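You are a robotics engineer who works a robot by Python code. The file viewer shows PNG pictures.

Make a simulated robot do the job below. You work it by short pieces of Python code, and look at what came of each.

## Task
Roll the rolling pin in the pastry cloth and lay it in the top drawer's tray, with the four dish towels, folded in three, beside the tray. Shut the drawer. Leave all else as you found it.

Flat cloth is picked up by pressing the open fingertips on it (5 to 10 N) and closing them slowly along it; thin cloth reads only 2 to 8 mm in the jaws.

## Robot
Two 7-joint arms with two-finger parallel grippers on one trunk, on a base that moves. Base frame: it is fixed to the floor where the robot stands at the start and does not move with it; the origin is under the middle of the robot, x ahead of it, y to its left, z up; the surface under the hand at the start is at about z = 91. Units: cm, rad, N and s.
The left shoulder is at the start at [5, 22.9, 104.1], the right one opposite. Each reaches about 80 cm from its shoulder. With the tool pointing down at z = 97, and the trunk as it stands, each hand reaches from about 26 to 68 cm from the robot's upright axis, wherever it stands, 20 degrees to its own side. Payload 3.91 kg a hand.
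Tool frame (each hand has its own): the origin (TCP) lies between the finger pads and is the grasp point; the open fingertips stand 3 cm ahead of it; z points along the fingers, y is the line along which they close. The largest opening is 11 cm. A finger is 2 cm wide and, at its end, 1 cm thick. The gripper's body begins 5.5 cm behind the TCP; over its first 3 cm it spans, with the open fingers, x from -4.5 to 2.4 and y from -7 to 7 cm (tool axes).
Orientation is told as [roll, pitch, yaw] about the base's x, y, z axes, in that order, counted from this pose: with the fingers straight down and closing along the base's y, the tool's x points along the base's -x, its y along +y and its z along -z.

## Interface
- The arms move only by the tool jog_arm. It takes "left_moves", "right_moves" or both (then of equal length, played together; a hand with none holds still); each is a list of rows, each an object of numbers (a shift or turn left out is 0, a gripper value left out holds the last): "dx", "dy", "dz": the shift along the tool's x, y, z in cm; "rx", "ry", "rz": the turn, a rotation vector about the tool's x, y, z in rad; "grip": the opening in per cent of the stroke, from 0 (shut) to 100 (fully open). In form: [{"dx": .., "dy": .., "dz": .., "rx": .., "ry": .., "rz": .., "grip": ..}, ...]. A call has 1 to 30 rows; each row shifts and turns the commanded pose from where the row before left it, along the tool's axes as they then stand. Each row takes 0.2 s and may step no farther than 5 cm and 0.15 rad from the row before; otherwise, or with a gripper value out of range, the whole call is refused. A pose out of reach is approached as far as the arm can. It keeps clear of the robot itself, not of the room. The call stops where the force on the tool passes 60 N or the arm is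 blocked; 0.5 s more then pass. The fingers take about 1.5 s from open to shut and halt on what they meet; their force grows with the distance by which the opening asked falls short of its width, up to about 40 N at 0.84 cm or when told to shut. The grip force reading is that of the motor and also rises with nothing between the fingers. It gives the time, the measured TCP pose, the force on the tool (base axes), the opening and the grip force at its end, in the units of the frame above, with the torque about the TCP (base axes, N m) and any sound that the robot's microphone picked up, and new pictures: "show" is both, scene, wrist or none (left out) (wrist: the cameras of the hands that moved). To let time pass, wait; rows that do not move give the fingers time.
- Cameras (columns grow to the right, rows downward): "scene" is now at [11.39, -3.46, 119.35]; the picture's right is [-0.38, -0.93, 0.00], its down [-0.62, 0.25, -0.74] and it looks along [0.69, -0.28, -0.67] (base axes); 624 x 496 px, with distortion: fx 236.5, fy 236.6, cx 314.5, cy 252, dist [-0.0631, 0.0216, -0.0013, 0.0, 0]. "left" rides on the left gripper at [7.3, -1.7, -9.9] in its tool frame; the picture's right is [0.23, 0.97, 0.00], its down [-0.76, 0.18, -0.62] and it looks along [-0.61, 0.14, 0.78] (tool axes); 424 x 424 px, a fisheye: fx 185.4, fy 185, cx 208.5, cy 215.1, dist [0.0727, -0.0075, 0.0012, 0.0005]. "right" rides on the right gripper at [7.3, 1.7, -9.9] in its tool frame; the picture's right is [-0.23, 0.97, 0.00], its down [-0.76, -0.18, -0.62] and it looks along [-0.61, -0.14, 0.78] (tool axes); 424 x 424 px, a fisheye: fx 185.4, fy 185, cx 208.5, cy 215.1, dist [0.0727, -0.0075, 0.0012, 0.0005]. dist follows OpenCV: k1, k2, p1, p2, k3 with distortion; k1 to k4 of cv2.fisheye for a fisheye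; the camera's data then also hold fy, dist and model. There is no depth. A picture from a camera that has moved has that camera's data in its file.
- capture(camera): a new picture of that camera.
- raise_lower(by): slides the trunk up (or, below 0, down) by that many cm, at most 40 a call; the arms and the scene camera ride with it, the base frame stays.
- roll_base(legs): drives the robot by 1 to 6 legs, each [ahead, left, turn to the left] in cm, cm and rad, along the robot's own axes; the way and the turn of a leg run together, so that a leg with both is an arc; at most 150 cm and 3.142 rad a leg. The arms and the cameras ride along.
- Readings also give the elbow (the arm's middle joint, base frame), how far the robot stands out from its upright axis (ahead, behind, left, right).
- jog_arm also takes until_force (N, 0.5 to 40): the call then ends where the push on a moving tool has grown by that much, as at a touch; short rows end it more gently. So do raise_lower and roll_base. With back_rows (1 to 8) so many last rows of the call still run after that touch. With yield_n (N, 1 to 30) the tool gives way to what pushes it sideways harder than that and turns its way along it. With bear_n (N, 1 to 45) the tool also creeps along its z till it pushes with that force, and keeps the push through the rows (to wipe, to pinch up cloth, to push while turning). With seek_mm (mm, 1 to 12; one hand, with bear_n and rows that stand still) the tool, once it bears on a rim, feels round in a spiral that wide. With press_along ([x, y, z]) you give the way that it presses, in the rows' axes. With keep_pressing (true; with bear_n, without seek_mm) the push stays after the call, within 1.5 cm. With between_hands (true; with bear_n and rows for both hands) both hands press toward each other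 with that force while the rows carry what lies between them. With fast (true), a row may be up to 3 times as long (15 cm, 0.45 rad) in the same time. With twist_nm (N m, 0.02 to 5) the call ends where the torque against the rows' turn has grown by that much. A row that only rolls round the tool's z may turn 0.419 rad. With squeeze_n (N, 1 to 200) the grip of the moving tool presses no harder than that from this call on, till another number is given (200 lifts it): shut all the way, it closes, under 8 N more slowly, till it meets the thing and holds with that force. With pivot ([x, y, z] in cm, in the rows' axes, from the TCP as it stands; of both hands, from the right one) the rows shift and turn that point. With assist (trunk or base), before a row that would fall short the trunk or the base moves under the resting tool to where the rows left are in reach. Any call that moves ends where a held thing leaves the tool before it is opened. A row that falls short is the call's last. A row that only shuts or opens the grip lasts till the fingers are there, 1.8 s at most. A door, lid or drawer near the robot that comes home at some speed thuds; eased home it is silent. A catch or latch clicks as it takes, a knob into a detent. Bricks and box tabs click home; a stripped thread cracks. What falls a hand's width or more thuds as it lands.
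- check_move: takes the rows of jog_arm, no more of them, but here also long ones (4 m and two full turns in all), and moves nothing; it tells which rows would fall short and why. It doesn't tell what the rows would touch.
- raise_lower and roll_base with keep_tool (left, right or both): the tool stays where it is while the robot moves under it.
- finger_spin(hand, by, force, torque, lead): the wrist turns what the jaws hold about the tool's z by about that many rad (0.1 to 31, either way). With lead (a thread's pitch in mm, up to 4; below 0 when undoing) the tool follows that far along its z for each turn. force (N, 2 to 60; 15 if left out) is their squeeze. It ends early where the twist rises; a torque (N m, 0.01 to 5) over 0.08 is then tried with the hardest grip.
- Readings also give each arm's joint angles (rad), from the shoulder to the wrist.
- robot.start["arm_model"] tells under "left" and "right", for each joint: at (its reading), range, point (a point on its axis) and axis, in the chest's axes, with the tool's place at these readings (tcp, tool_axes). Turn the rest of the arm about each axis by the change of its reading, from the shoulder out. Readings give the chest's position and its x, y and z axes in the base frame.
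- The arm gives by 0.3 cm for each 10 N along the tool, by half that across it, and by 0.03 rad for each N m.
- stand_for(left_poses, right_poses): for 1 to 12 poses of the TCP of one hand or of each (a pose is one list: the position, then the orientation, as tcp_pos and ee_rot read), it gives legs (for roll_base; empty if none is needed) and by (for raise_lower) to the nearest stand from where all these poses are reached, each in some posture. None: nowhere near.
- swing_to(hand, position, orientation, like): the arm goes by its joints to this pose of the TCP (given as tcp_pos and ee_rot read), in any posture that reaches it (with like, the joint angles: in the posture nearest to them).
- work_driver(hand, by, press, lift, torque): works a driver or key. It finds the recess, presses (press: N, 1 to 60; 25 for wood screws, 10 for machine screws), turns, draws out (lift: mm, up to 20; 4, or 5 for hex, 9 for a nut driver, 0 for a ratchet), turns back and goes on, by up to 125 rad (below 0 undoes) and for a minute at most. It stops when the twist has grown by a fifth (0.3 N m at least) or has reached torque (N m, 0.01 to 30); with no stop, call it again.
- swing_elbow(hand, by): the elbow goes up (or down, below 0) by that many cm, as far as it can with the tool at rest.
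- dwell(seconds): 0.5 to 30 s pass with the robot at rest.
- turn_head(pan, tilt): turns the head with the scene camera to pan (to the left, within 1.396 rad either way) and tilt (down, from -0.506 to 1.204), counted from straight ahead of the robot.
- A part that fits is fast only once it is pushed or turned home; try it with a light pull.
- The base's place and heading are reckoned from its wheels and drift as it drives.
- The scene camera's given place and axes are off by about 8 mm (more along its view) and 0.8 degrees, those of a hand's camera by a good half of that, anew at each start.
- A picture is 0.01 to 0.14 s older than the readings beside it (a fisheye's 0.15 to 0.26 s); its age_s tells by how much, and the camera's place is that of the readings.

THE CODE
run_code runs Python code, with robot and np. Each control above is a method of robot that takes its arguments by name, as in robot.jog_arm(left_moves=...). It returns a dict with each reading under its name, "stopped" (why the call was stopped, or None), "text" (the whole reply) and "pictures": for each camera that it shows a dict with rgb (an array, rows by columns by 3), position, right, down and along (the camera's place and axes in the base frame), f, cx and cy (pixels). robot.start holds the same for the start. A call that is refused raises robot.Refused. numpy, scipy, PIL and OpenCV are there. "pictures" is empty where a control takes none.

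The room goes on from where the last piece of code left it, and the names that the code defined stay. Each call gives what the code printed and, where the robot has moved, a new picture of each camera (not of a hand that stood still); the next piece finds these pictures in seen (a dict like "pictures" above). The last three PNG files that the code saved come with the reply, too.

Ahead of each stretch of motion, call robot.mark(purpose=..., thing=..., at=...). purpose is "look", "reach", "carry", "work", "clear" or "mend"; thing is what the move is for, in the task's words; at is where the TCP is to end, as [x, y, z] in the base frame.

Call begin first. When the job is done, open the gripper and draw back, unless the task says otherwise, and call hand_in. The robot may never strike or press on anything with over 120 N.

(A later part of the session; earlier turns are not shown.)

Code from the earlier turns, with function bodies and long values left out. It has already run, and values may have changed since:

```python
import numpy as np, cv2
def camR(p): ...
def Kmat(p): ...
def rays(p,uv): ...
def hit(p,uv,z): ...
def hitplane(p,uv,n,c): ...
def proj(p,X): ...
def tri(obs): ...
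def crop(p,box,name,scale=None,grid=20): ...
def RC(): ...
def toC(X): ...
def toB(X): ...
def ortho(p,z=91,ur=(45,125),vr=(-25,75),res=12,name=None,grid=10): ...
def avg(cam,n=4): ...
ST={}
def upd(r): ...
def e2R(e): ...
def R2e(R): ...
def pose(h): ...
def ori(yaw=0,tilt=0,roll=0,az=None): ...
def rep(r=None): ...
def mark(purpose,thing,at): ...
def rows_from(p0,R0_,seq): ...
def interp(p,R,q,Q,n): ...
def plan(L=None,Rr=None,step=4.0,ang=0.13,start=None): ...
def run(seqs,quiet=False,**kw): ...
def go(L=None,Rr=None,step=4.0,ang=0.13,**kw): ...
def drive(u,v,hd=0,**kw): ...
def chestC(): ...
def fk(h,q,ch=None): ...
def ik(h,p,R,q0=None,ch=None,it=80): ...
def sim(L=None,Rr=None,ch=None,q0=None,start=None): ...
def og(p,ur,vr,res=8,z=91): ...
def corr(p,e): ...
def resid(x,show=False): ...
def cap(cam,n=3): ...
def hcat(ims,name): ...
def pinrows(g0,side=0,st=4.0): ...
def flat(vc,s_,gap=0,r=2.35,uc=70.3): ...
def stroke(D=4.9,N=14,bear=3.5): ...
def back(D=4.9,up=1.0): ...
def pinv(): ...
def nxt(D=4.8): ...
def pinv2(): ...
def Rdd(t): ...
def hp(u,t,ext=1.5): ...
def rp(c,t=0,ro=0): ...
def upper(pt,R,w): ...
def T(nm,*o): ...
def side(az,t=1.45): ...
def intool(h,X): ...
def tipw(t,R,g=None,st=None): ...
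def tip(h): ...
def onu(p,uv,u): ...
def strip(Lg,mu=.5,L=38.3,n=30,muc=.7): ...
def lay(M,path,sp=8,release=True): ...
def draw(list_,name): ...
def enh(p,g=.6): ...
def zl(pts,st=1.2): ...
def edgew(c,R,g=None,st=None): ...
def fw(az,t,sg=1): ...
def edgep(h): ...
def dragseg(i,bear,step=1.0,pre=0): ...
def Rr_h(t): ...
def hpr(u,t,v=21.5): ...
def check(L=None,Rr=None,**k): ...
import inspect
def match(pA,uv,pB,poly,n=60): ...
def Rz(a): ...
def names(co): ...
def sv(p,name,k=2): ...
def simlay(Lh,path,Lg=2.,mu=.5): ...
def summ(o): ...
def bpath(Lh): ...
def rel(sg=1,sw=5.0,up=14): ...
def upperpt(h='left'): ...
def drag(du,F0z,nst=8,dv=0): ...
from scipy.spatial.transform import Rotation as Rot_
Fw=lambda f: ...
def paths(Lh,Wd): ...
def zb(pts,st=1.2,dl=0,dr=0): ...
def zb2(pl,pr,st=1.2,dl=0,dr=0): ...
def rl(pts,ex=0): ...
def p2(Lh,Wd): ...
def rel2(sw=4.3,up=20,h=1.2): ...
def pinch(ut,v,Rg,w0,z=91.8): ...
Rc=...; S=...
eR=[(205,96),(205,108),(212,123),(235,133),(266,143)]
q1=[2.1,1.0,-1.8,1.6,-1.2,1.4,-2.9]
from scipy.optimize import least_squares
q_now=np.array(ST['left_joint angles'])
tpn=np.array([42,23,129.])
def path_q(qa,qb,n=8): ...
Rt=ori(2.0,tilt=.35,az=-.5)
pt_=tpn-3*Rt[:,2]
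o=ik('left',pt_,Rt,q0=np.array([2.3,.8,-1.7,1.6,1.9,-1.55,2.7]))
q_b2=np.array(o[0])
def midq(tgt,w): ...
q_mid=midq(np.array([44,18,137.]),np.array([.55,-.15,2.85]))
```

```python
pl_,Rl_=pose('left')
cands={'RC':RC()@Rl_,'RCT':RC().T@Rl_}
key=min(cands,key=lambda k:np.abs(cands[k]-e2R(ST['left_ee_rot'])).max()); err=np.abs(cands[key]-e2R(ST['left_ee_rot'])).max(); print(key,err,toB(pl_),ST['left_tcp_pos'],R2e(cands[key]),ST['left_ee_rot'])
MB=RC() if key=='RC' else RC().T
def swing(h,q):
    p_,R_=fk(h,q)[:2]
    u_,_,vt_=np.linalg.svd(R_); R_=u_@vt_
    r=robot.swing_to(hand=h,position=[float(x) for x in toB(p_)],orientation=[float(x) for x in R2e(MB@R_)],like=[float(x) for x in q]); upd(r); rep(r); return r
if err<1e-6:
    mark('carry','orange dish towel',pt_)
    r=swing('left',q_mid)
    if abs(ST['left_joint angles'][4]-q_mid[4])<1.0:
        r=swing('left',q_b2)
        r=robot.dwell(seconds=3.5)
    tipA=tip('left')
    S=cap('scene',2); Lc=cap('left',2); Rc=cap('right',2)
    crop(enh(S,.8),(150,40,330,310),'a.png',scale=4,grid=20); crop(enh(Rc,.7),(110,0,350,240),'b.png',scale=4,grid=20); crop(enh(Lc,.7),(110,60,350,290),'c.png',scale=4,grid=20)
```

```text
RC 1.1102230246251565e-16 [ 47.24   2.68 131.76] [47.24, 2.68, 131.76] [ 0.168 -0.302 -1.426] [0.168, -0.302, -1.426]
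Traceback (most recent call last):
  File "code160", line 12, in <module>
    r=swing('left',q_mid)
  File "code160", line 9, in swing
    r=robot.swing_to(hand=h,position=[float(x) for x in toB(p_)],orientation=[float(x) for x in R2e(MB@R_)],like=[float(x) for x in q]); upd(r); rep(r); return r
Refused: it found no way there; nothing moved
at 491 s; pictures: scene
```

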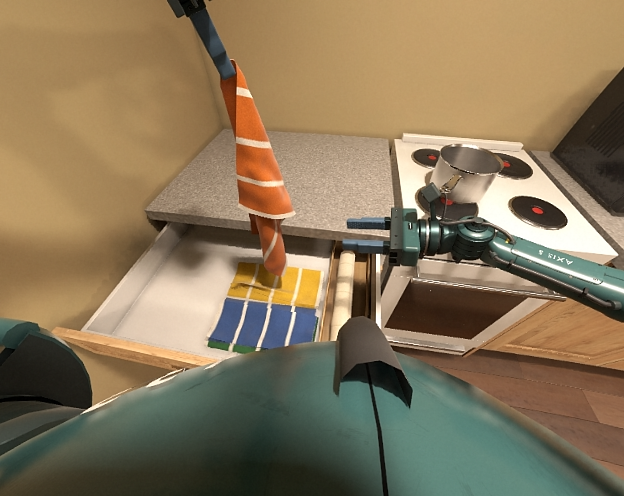

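```python
def midq(tgt,w,ev=48):
    f=lambda a: np.r_[fk('left',np.r_[a,w])[0]-tgt,.5*(a-q_now[:4]),.5*max(0,fk('left',np.r_[a,w])[2][3][1]-ev)]
    return np.r_[least_squares(f,q_now[:4]).x,w]
tries=[('final',q_b2),('mid1',midq(np.array([50,18,140.]),np.array([.9,-.5,2.8]),46)),('mid2',midq(np.array([48,13,145.]),np.array([.55,-.2,2.8]),46))]
done=None
for nm,q_ in tries:
    print(nm,q_.round(2),fk('left',q_)[0].round(0),fk('left',q_)[2][3].round(0))
    try:
        r=swing('left',q_); done=nm; break
    except robot.Refused as e: print(nm,'refused',e)
print(done)
```

```text
final [ 2.28  0.84 -1.72  1.62  1.96 -1.59  2.81] [ 41.  23. 132.] [ 15.  46. 138.]
final refused it found no way there; nothing moved
mid1 [ 2.56  0.84 -2.2   1.9   0.9  -0.5   2.8 ] [ 50.  18. 140.] [ 11.  46. 142.]
mid1 refused it found no way there; nothing moved
mid2 [ 2.51  0.84 -2.11  1.85  0.55 -0.2   2.8 ] [ 48.  13. 145.] [ 12.  46. 141.]
left C [ 48.04  12.99 144.99] z [ 0.79 -0.61  0.06] y [ 0.28  0.27 -0.92] w 0.19 gf 40.3 F [1.9 6.2 3. ] elb [ 12.  46. 141.] q [ 2.48  0.85 -2.07  1.85  0.63 -0.21  2.7 ]
right C [ 38.02  -1.1  104.99] z [ 0.06  0.98 -0.17] y [ 1.   -0.07 -0.  ] w 4.9 gf 0.1 F [ 0.2 -0.2  0.3] elb [ 18. -43. 113.] q [ 1.03  0.83 -1.38  1.79 -0.52  0.54 -1.53]
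base [-6.7  1. ] 0.005 chest 124.1 t 495.5 out [58.0, 30.0, 52.0, 51.0]
  | stops so far: 1
mid2
at 496 s; pictures: scene, left
```

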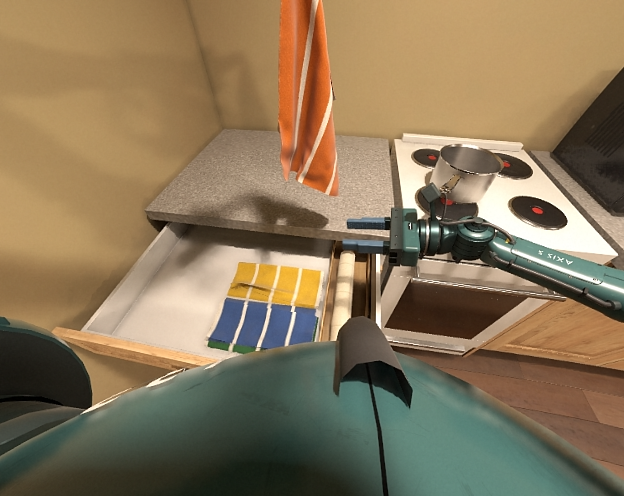

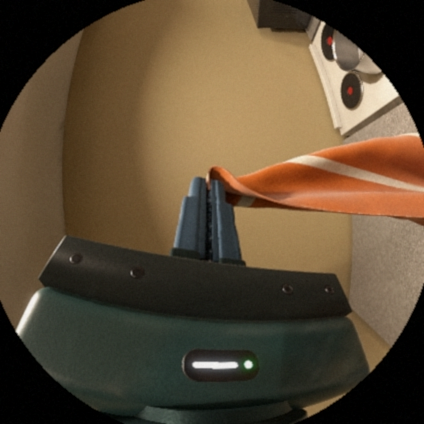

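```python
q_now=np.array(ST['left_joint angles']); path_q(q_now,q_b2,4)
try:
    r=swing('left',q_b2)
    r=robot.dwell(seconds=3.5)
    tipA=tip('left')
    S=cap('scene',2); Lc=cap('left',2); Rc=cap('right',2)
    crop(enh(S,.8),(150,40,330,310),'a.png',scale=4,grid=20); crop(enh(Rc,.7),(110,0,350,240),'b.png',scale=4,grid=20); crop(enh(Lc,.7),(110,60,350,290),'c.png',scale=4,grid=20)
except robot.Refused as e: print('refused',e)
```

```text
0.0 tcp [ 48.  13. 145.] z [ 0.79 -0.61  0.06] x [-0.55 -0.75 -0.38] elb [ 12.  46. 141.] dev 0.0
0.25 tcp [ 51.  18. 144.] z [ 0.94 -0.34 -0.08] x [-0.34 -0.94 -0.02] elb [ 13.  46. 140.] dev 5.9
0.5 tcp [ 52.  22. 140.] z [ 0.91 -0.16 -0.38] x [-0.06 -0.97  0.25] elb [ 14.  46. 140.] dev 8.0
0.75 tcp [ 48.  24. 135.] z [ 0.68 -0.12 -0.72] x [ 0.21 -0.91  0.35] elb [ 15.  46. 139.] dev 5.7
1.0 tcp [ 41.  23. 132.] z [ 0.3  -0.16 -0.94] x [ 0.37 -0.89  0.27] elb [ 15.  46. 138.] dev 0.0
left C [ 41.06  23.49 131.84] z [ 0.3  -0.17 -0.94] y [-0.88 -0.44 -0.2 ] w 0.19 gf 40.1 F [0.  2.2 0.6] elb [ 16.  46. 138.] q [ 2.24  0.84 -1.66  1.61  1.94 -1.62  2.82]
right C [ 38.    -1.08 105.  ] z [ 0.07  0.98 -0.17] y [ 1.   -0.07 -0.  ] w 4.9 gf 0.1 F [ 0.1 -0.4  0.5] elb [ 18. -43. 113.] q [ 1.04  0.83 -1.39  1.79 -0.52  0.54 -1.53]
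base [-6.7  1. ] 0.005 chest 124.01 t 501.1 out [52.0, 30.0, 51.0, 51.0]
  | stops so far: 1
at 506 s; pictures: scene, left, a.png, b.png, c.png
```

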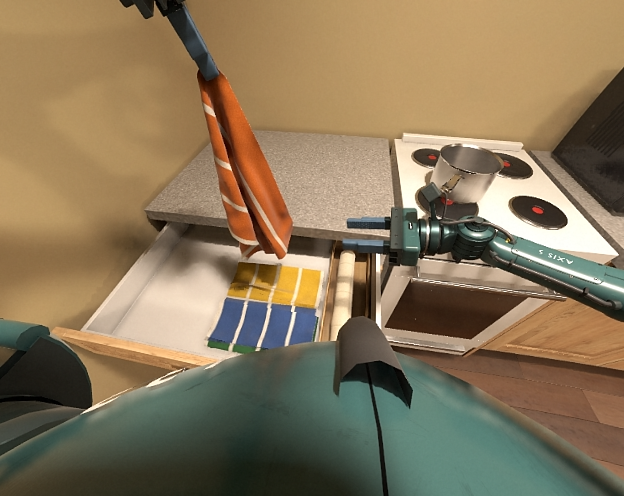

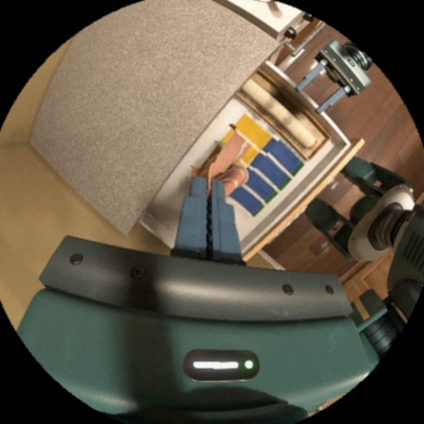

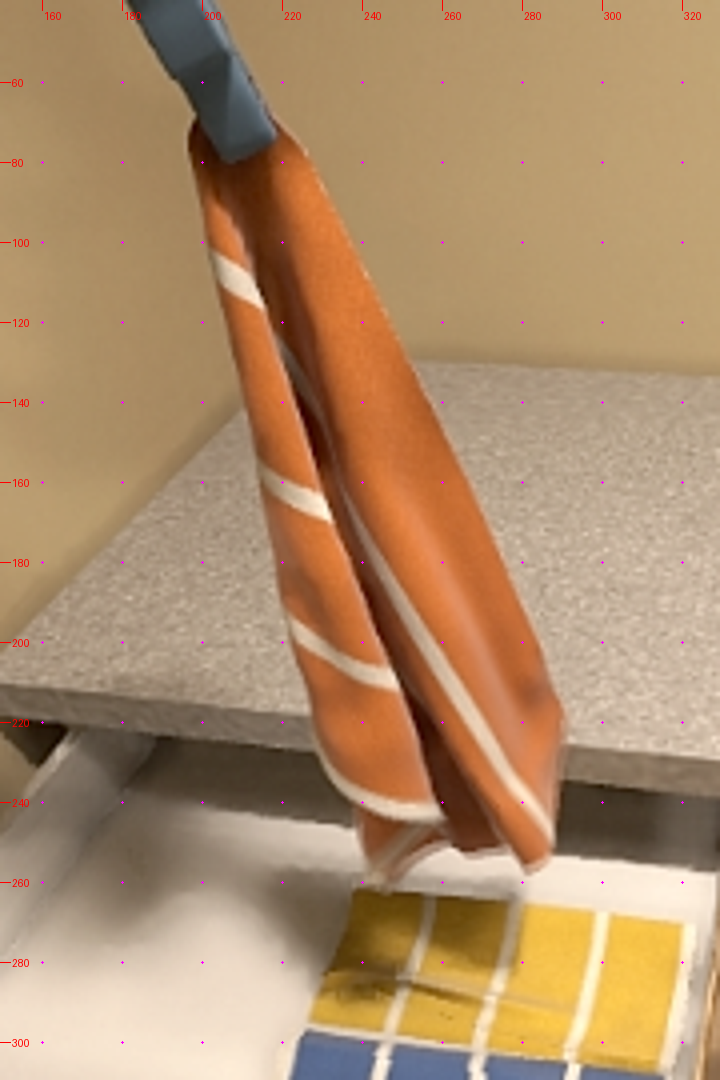

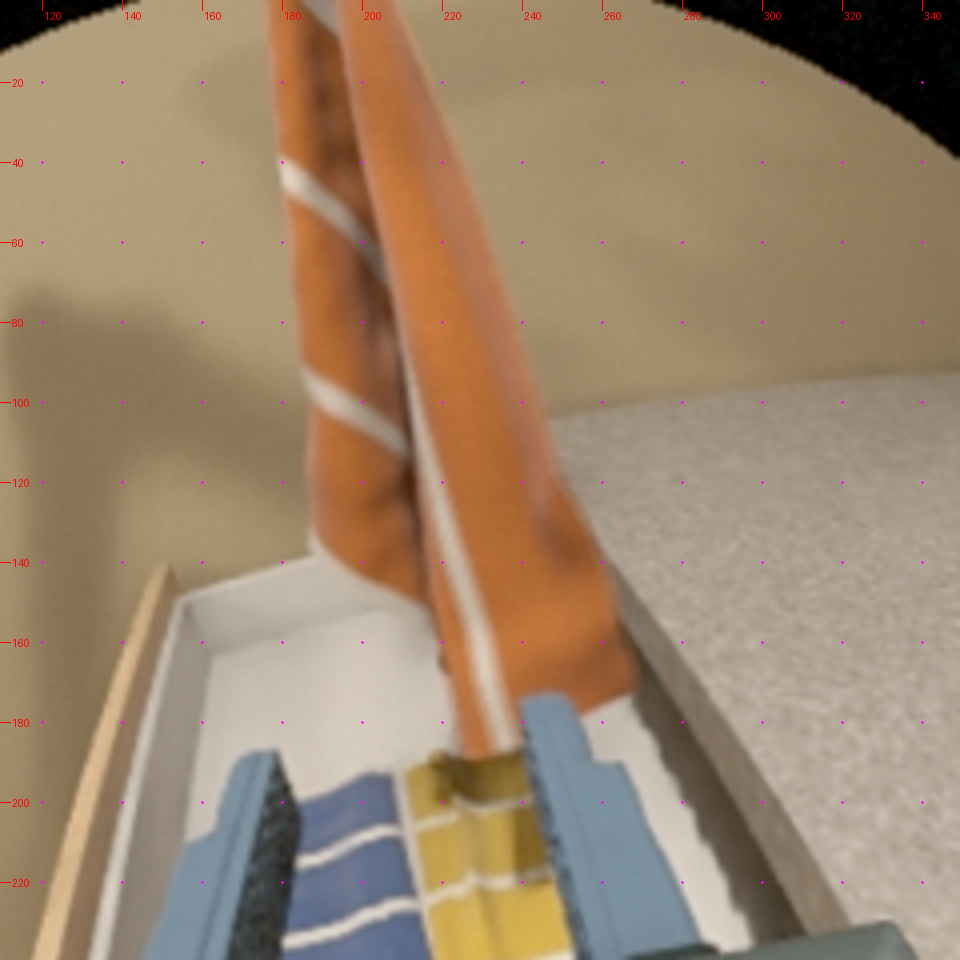

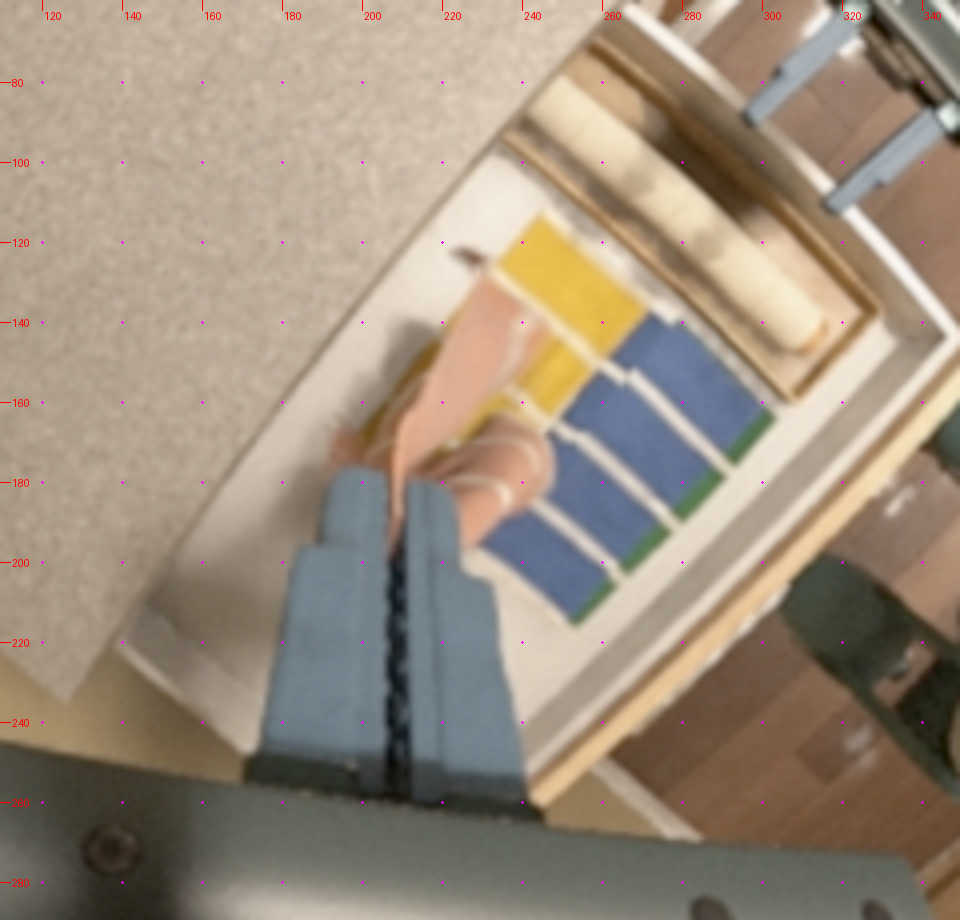

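```python
RLc=pose('left')[1]; tpn=np.array([40,22,129.])
Lw=[tipw(tipA+(tpn-tipA)*s,Rz(-1.05*s)@RLc) for s in (.5,1)]
Rw=[([39,1,106],side(1.5,1.45),40),([39.5,3,107],side(1.5,1.5),36)]
r=check(Lw,Rw)
if 'every row' in r['text']:
    mark('reach','orange dish towel second corner',Rw[-1][0])
    r=go(Lw,Rw,ang=.08)
    r=robot.dwell(seconds=3)
    tipA=tip('left')
    S=cap('scene',2); Lc=cap('left',2); Rc=cap('right',2)
    crop(enh(S,.8),(150,40,330,310),'a.png',scale=4,grid=20); crop(enh(Rc,.7),(110,0,350,240),'b.png',scale=4,grid=20); crop(enh(Lc,.7),(130,90,300,260),'c.png',scale=5,grid=20)
```

```text
every row is in reach
left C [ 40.03  22.94 131.79] z [ 0.01 -0.34 -0.94] y [-0.81  0.54 -0.2 ] w 0.19 gf 40.1 F [-0.6  2.  -1.2] elb [ 19.  45. 135.] q [ 2.07  0.79 -1.49  1.41  2.14 -1.81  1.75]
right C [ 39.55   2.96 106.99] z [ 0.08  0.99 -0.07] y [ 1.   -0.08 -0.  ] w 3.99 gf 0.0 F [ 0.1 -0.4  0.4] elb [ 20. -40. 111.] q [ 1.    0.69 -1.31  1.72 -0.49  0.5  -1.56]
base [-6.7  1. ] 0.005 chest 124.04 t 511.7 out [53.0, 30.0, 50.0, 48.0]
  | left joints allow a turn about the tool's z of: [4.712, -1.396]
  | right joints allow a turn about the tool's z of: [5.76, -1.92]
  | stops so far: 1
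at 515 s; pictures: scene, right, left, a.png, b.png, c.png
```

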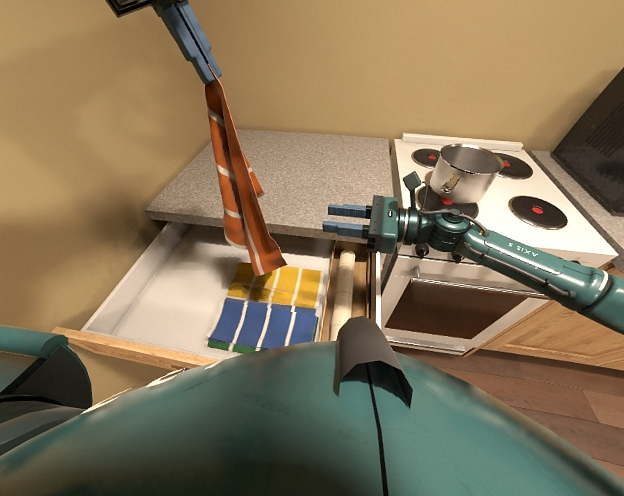

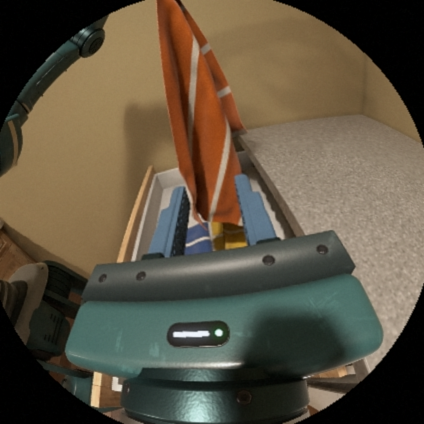

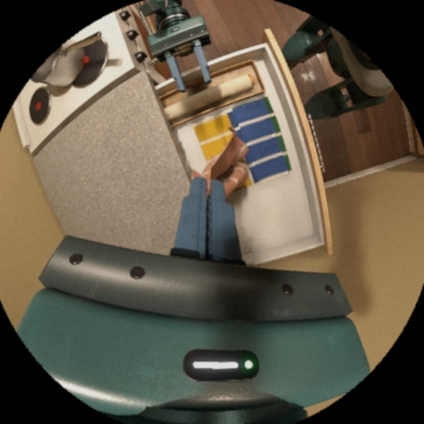

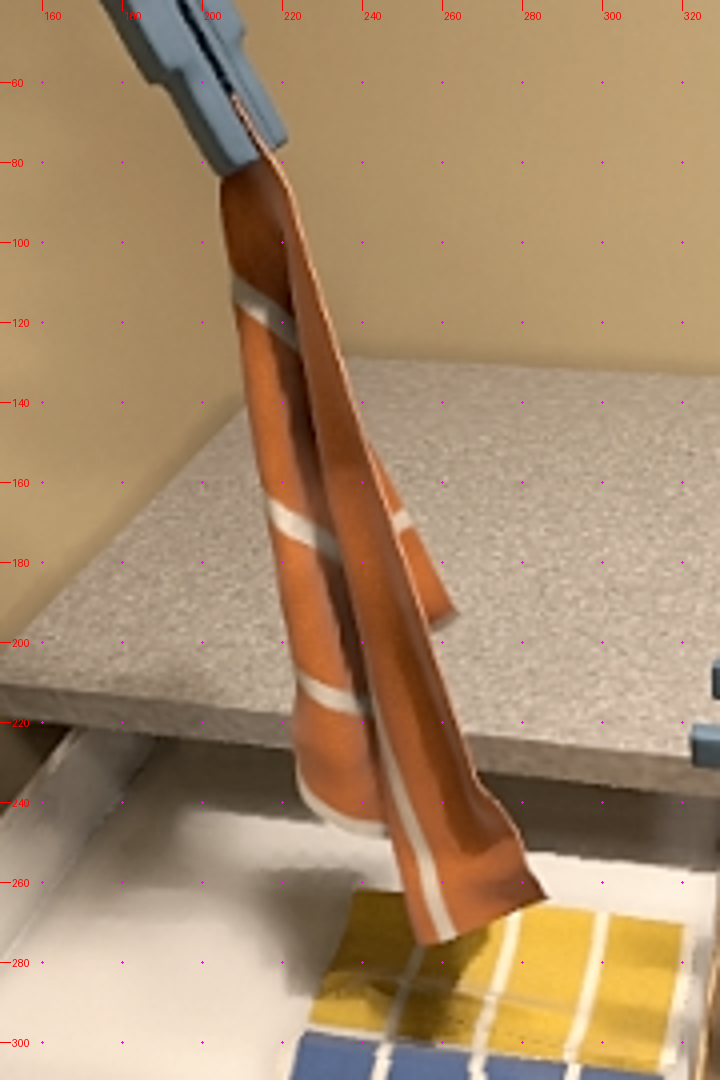

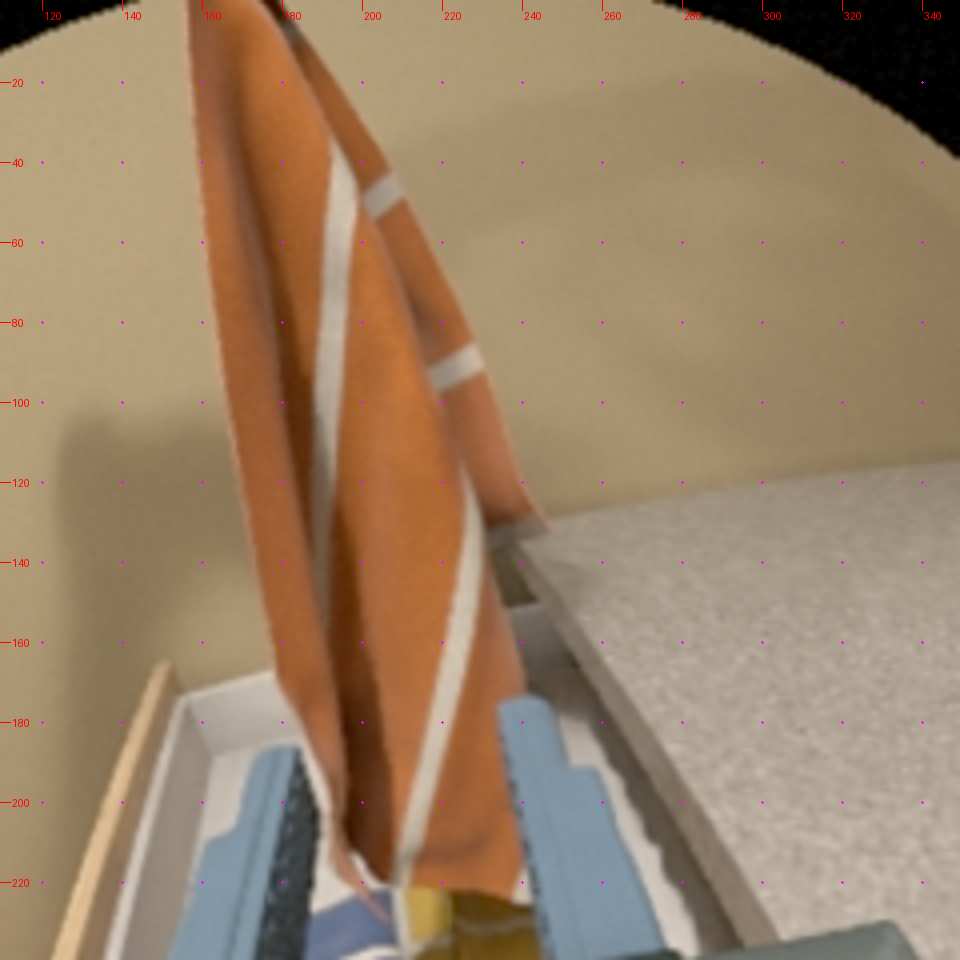

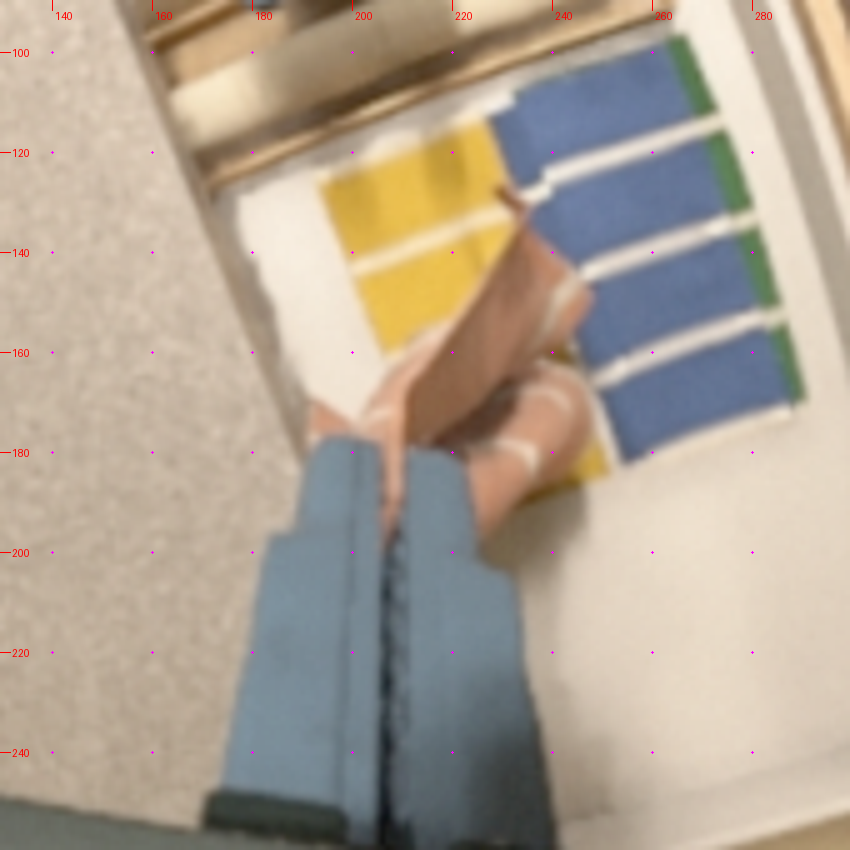

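```python
Bc=T('B',(S,(264,193.5)),(Rc,(247,132)),(Lc,(191,169)))
s3=T('s3',(S,(251,168.5)),(Rc,(230,88)))
eS=[(264,193.5),(257.5,197),(250,200)]
for uv in [(240,134),(232,137)]:
    b=match(Rc,uv,S,eS); print('long',uv,round(b[0],2),b[1].round(1),b[2].round(0), round(np.linalg.norm(b[1]-tipA),1))
eS=[(251,168.5),(248,171),(240,175)]
b=match(Rc,(217,95),S,eS); print('s3in',round(b[0],2),b[1].round(1),b[2].round(0))
T('C',(S,(286,264)),(Rc,(207,229)))
for uv in [(228,120),(232,140)]:
    cp=toC(Rc['position']); X1=np.ravel(toC(hit(Rc,uv,100))); dv=(X1-cp)/np.linalg.norm(X1-cp); print([ (cp+dv*s).round(1) for s in (22,25,28)])
```

```text
B [ 46.7  20.7 105.8] [0.09 0.13 0.09] dist to tip 24.2
s3 [ 45.4  21.8 112.6] [0.06 0.06] dist to tip 17.2
long (240, 134) 0.0 [ 45.9  22.9 104.9] [254. 198.] 24.8
long (232, 137) 0.73 [ 44.7  23.4 104.8] [250. 200.] 24.7
s3in 0.41 [ 43.6  23.6 111.9] [240. 175.]
C [36.9 14.4 93.7] [0.05 0.05] dist to tip 36.2
[array([ 43.1,  14.2, 109.9]), array([ 43.5,  17. , 109.2]), array([ 43.9,  19.9, 108.4])]
[array([ 43. ,  13.5, 107.7]), array([ 43.4,  16.2, 106.7]), array([ 43.8,  19. , 105.6])]
at 515 s; pictures: none, as the robot has not moved
```

```python
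RLc=pose('left')[1]; tpn=np.array([37,22,128.5]); dd=-.55
Bn=tpn+Rz(dd)@(Bc-tipA); print(Bn)
Lw=[tipw(tpn,Rz(dd)@RLc)]
Rr_=side(1.55,1.45)
Rw=[(Bn-10*Rr_[:,2]+[0,0,.8],Rr_,32)]
sim(Lw,Rw); r=check(Lw,Rw)
if 'every row' in r['text']:
    mark('reach','orange dish towel second corner',Rw[-1][0])
    r=go(Lw,Rw,ang=.07)
    r=robot.dwell(seconds=2.5)
    tipA=tip('left')
    S=cap('scene',2); Lc=cap('left',2); Rc=cap('right',2)
    crop(enh(S,.8),(190,120,340,290),'a.png',scale=6,grid=10); crop(enh(Rc,.7),(130,40,290,230),'b.png',scale=5,grid=10)
    print(proj(S,toB(Bn)),proj(Rc,toB(Bn)))
```

```text
[ 42.02836934  17.49458458 105.30283176]
l [ 38.  23. 131.] err 0.0 0.00 q [ 2.02  0.76 -1.43  1.39  2.21 -1.97  1.28] elb [ 20.  44. 135.] wr [ 41.  28. 149.] maxv 45
r [ 42.   8. 107.] err 0.0 0.00 q [ 1.12  0.53 -1.39  1.56 -0.52  0.54 -1.49] elb [ 24. -36. 112.] wr [ 41. -11. 110.] maxv -36
every row is in reach
left C [ 37.56  22.93 131.35] z [-0.17 -0.29 -0.94] y [-0.4   0.89 -0.21] w 0.19 gf 39.9 F [-0.6  1.1 -1.7] elb [ 19.  44. 135.] q [ 2.05  0.76 -1.48  1.39  2.23 -1.95  1.25]
right C [ 41.75   7.55 107.37] z [ 0.02  0.99 -0.12] y [ 1.   -0.02  0.  ] w 3.5 gf 0.0 F [ 0.3 -0.5  0.5] elb [ 24. -36. 112.] q [ 1.11  0.53 -1.38  1.56 -0.53  0.55 -1.49]
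base [-6.7  1. ] 0.005 chest 124.11 t 517.3 out [54.0, 30.0, 49.0, 44.0]
  | left joints allow a turn about the tool's z of: [4.189, -1.92]
  | right joints allow a turn about the tool's z of: [5.585, -1.92]
  | stops so far: 1
[[272.13400033 210.20807369]] [[213.90547211 164.82435449]]
at 520 s; pictures: scene, right, left, a.png, b.png
```

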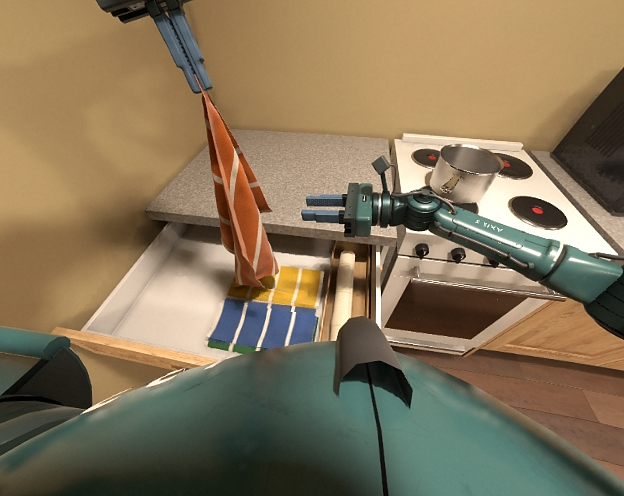

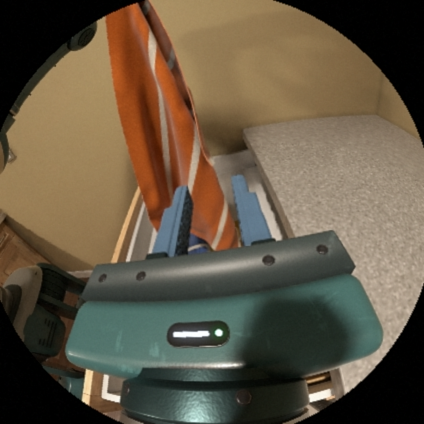

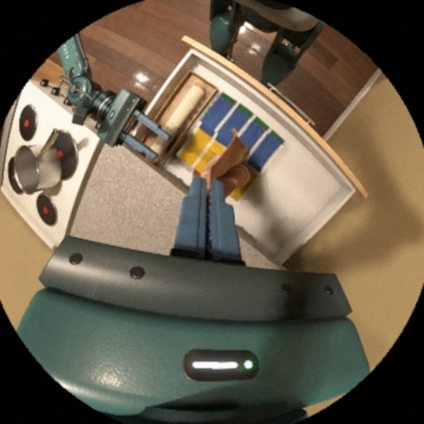

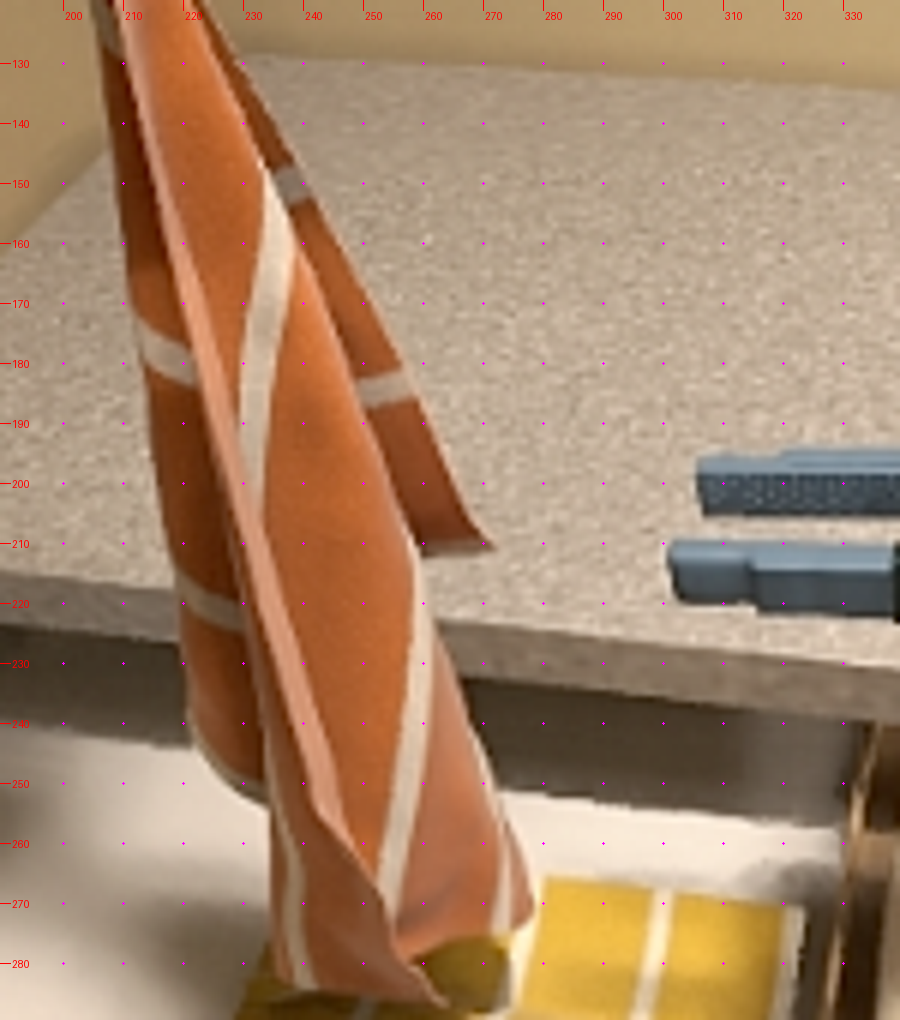

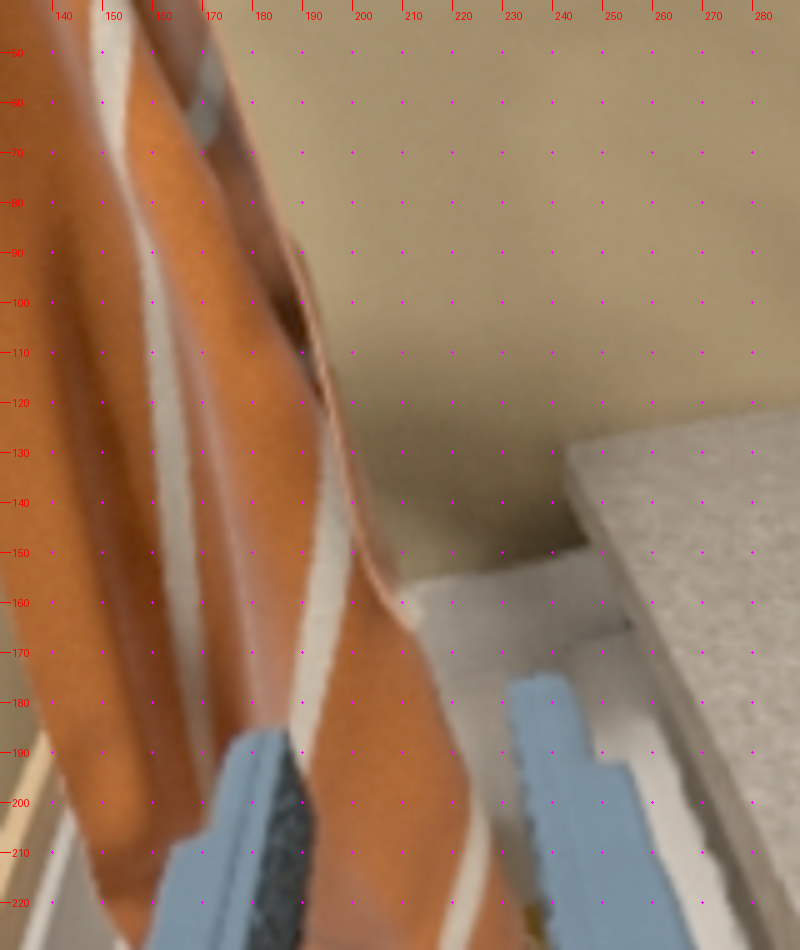

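```python
Bc=T('B',(S,(272,211)),(Rc,(214,165))); bt=intool('right',Bc); print(bt)
eR=[(214,165),(206,156),(201,142),(194,112),(187,88),(175,55)]
for uv in [(267,204),(263,195),(258,184)]:
    b=match(S,uv,Rc,eR); print('short',uv,round(b[0],2),b[1].round(1),intool('right',b[1]))
eR=[(190,200),(192,175),(196,150),(196,122)]
for uv in [(255,260),(259,235),(260,218)]:
    b=match(S,uv,Rc,eR); print('foldstripe',uv,round(b[0],2),b[1].round(1),intool('right',b[1]))
pr_,Rr_=pose('right')
Rn_=Rr_@Rot_.from_rotvec([0,0,-.2]).as_matrix()
tpt=pr_+Rr_@(bt+[.9,-.35,2.2])
mark('reach','orange dish towel second corner',tpt-3*Rn_[:,2])
r=go(None,[tipw(tpt-4*Rn_[:,2],Rn_,26,1.5),tipw(tpt,Rn_,26,.9)])
S=cap('scene',2); Rc=cap('right',2)
crop(enh(S,.8),(220,160,330,260),'a.png',scale=7,grid=10); crop(enh(Rc,.7),(140,110,280,260),'b.png',scale=6,grid=10)
```

```text
B [ 42.   17.6 105.2] [0.06 0.06] dist to tip 24.3
[-1.   0.1 10.2]
short (267, 204) 0.0 [ 41.3  18.  107.5] [ 1.4 -0.7 10.4]
short (263, 195) 0.02 [ 41.2  18.5 109.7] [ 3.6 -0.7 10.6]
short (258, 184) 0.01 [ 41.2  19.  112.1] [ 6.1 -0.7 10.8]
foldstripe (255, 260) 1.9 [36.  21.7 96.3] [-9.3 -6.  15.3]
foldstripe (259, 235) 0.03 [ 38.1  19.9 101.4] [-4.4 -3.9 12.9]
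foldstripe (260, 218) 0.0 [ 39.5  19.4 105.1] [-0.9 -2.5 12. ]
left C [ 37.57  22.94 131.34] z [-0.17 -0.3  -0.94] y [-0.41  0.89 -0.21] w 0.19 gf 40.1 F [-0.6  1.3 -1.6] elb [ 19.  44. 135.] q [ 2.05  0.77 -1.48  1.39  2.23 -1.95  1.25]
right C [ 41.7   16.97 106.17] z [ 0.02  0.99 -0.12] y [0.98 0.   0.2 ] w 2.89 gf 0.2 F [ 0.3 -0.3  0.5] elb [ 26. -28. 111.] q [ 1.1   0.26 -1.4   1.38 -0.61  0.46 -1.65]
base [-6.7  1. ] 0.005 chest 124.19 t 522.5 out [54.0, 30.0, 49.0, 36.0]
  | right joints allow a turn about the tool's z of: [5.76, -1.571]
  | stops so far: 1
at 524 s; pictures: scene, right, a.png, b.png
```

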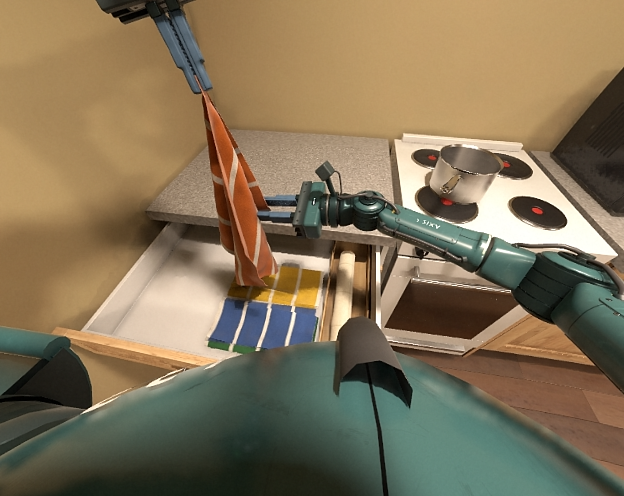

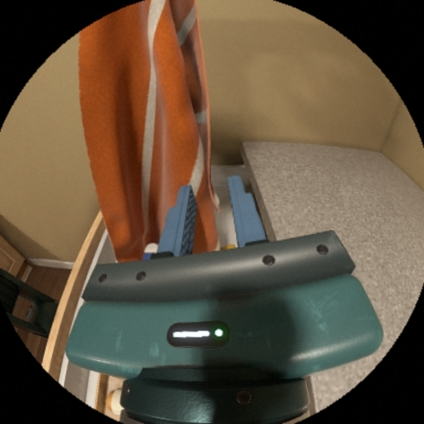

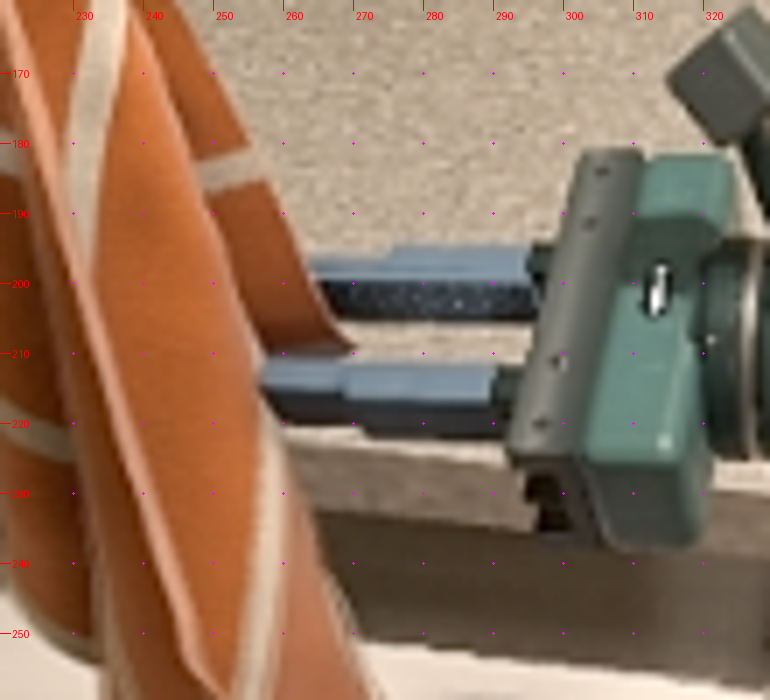

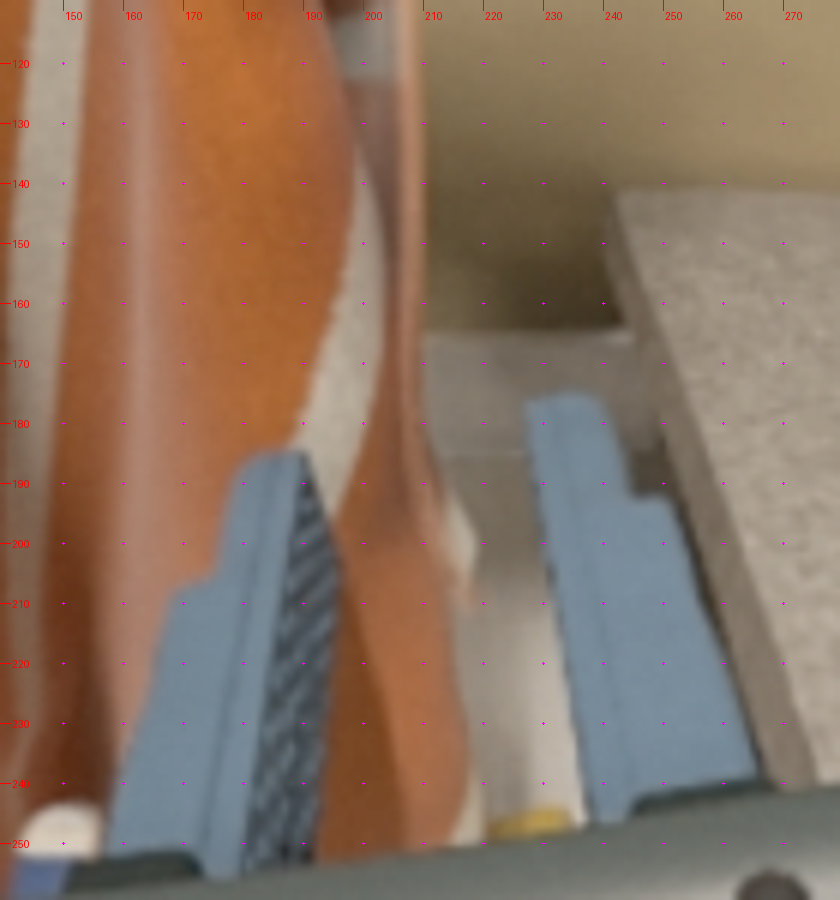

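```python
Bc=T('B',(S,(270.5,209.5)),(Rc,(217,211))); bt=intool('right',Bc); print(bt)
pr_,Rr_=pose('right')
r=go(None,[(pr_+Rr_@[.1,0,0],Rr_,0)])
S=cap('scene',2); Rc=cap('right',2)
crop(enh(S,.8),(220,160,330,260),'a.png',scale=6,grid=10); crop(enh(Rc,.7),(140,110,280,260),'b.png',scale=5,grid=10)
print(tip('left'),tip('right'),np.linalg.norm(tip('left')-tip('right')))
```

```text
B [ 42.   17.8 105.5] [0.07 0.07] dist to tip 24.0
[-0.6  0.2  0.9]
left C [ 37.56  22.92 131.34] z [-0.17 -0.3  -0.94] y [-0.41  0.89 -0.21] w 0.19 gf 40.2 F [-0.6  1.1 -1.7] elb [ 19.  44. 135.] q [ 2.05  0.77 -1.48  1.39  2.23 -1.95  1.25]
right C [ 41.68  16.93 106.26] z [ 0.02  0.99 -0.12] y [0.98 0.   0.2 ] w 0.19 gf 39.6 F [ 0.4 -0.4  0.3] elb [ 26. -28. 111.] q [ 1.1   0.26 -1.4   1.38 -0.62  0.45 -1.64]
base [-6.7  1. ] 0.005 chest 124.19 t 525.7 out [54.0, 30.0, 49.0, 36.0]
  | right joints allow a turn about the tool's z of: [5.76, -1.571]
  | stops so far: 1
[ 37.04590888  22.0382003  128.5199972 ] [ 41.74428127  19.90727767 105.90816848] 23.192894008558902
at 527 s; pictures: scene, right, a.png, b.png
```

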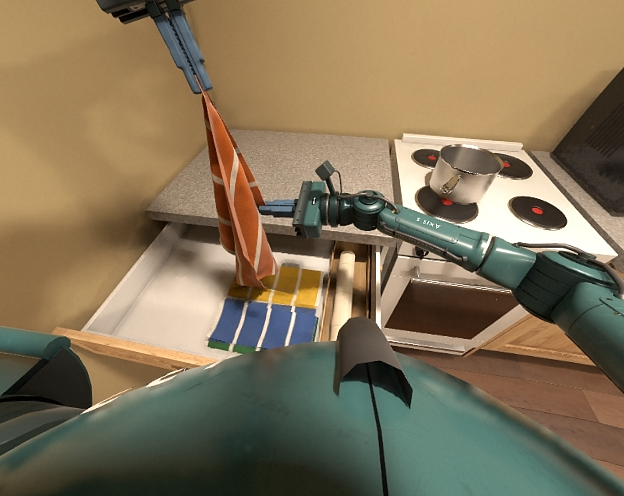

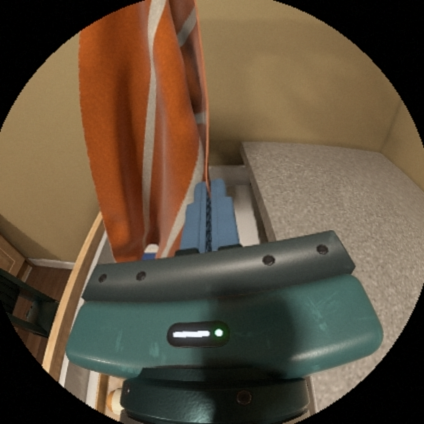

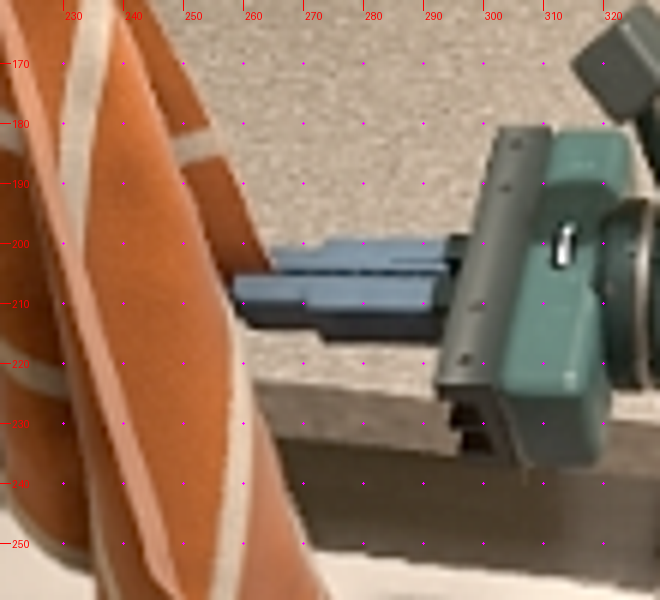

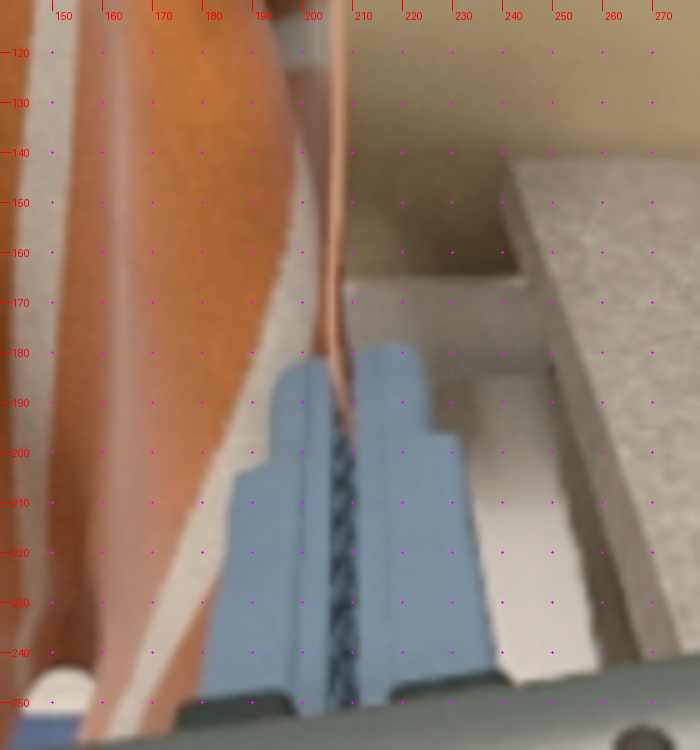

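```python
RR=Fw(.28)@ori(-np.pi/2,tilt=.1,az=np.pi/2); RL=Fw(.28)@ori(-np.pi/2,tilt=.5,az=-np.pi/2)
Lw=[tipw([39,25.5,126.5],ori(-.25,tilt=.35,az=-1.7)),tipw([42,29.5,124],ori(-.9,tilt=.42,az=-1.3)),tipw([44,31.9,120],RL)]
Rw=[tipw([42.5,14,110],Fw(.1)@side(1.57,1.05)),tipw([43,9.5,116],Fw(.2)@side(1.57,.6)),tipw([44,7.8,120],RR)]
sim(Lw+[tipw(p_,RL) for p_ in ([50,32,114],[32,32,101],[50,32,87],[39,32,79])],None); r=check(Lw,Rw)
if 'every row' in r['text']:
    mark('work','orange dish towel',Lw[-1][0])
    r=go(Lw,Rw,ang=.11)
    r=robot.dwell(seconds=2); upd(r)
    S=cap('scene',2); Lc=cap('left',2); Rc=cap('right',2)
    crop(enh(S,.8),(150,70,350,320),'a.png',scale=4,grid=20)
```

```text
l [ 39.  27. 129.] err 0.0 0.00 q [ 1.94  0.88 -1.37  1.45  2.09 -1.89  0.52] elb [ 18.  47. 132.] wr [ 40.  33. 147.] maxv 47
l [ 42.  31. 127.] err 0.0 0.00 q [ 1.82  1.   -1.28  1.47  1.97 -1.76 -0.28] elb [ 16.  49. 129.] wr [ 40.  38. 144.] maxv 49
l [ 43.  33. 123.] err 0.0 0.00 q [ 1.65  1.14 -1.21  1.54  1.94 -1.55 -1.16] elb [ 13.  51. 126.] wr [ 39.  42. 139.] maxv 51
l [ 49.  33. 117.] err 0.0 0.00 q [ 1.55  1.   -1.26  1.33  1.89 -1.44 -1.31] elb [ 17.  49. 124.] wr [ 45.  43. 133.] maxv 49
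l [ 31.  33. 104.] err 0.0 0.00 q [ 1.21  1.59 -1.37  2.09  1.87 -0.98 -1.28] elb [ -0.  55. 124.] wr [ 27.  43. 120.] maxv 55
l [49. 33. 90.] err 0.0 0.00 q [ 1.1   0.92 -1.42  1.16  1.93 -0.93 -1.65] elb [ 17.  48. 115.] wr [ 45.  43. 106.] maxv 54
l [38. 33. 82.] err 0.0 0.00 q [ 0.86  1.11 -1.48  1.47  1.89 -0.63 -1.65] elb [ 10.  51. 114.] wr [34. 43. 98.] maxv 51
every row is in reach
left C [ 43.26  33.33 122.5 ] z [ 0.24 -0.48 -0.85] y [ 0.96 -0.    0.27] w 0.19 gf 39.8 F [-0.4  2.9  0. ] elb [ 13.  51. 126.] q [ 1.65  1.13 -1.21  1.54  1.94 -1.55 -1.16]
right C [ 43.19   7.59 122.9 ] z [ 0.27  0.1  -0.96] y [0.96 0.   0.27] w 0.19 gf 40.2 F [ 0.3 -0.4  0.4] elb [ 20. -18. 147.] q [ 2.43 -0.08 -2.24  1.31 -0.7   1.09 -0.58]
base [-6.7  1. ] 0.005 chest 124.14 t 531.6 out [54.0, 30.0, 56.0, 30.0]
  | left joints allow a turn about the tool's z of: [1.745, -4.189]
  | right joints allow a turn about the tool's z of: [3.84, -2.618]
  | stops so far: 1
at 534 s; pictures: scene, right, left, a.png
```

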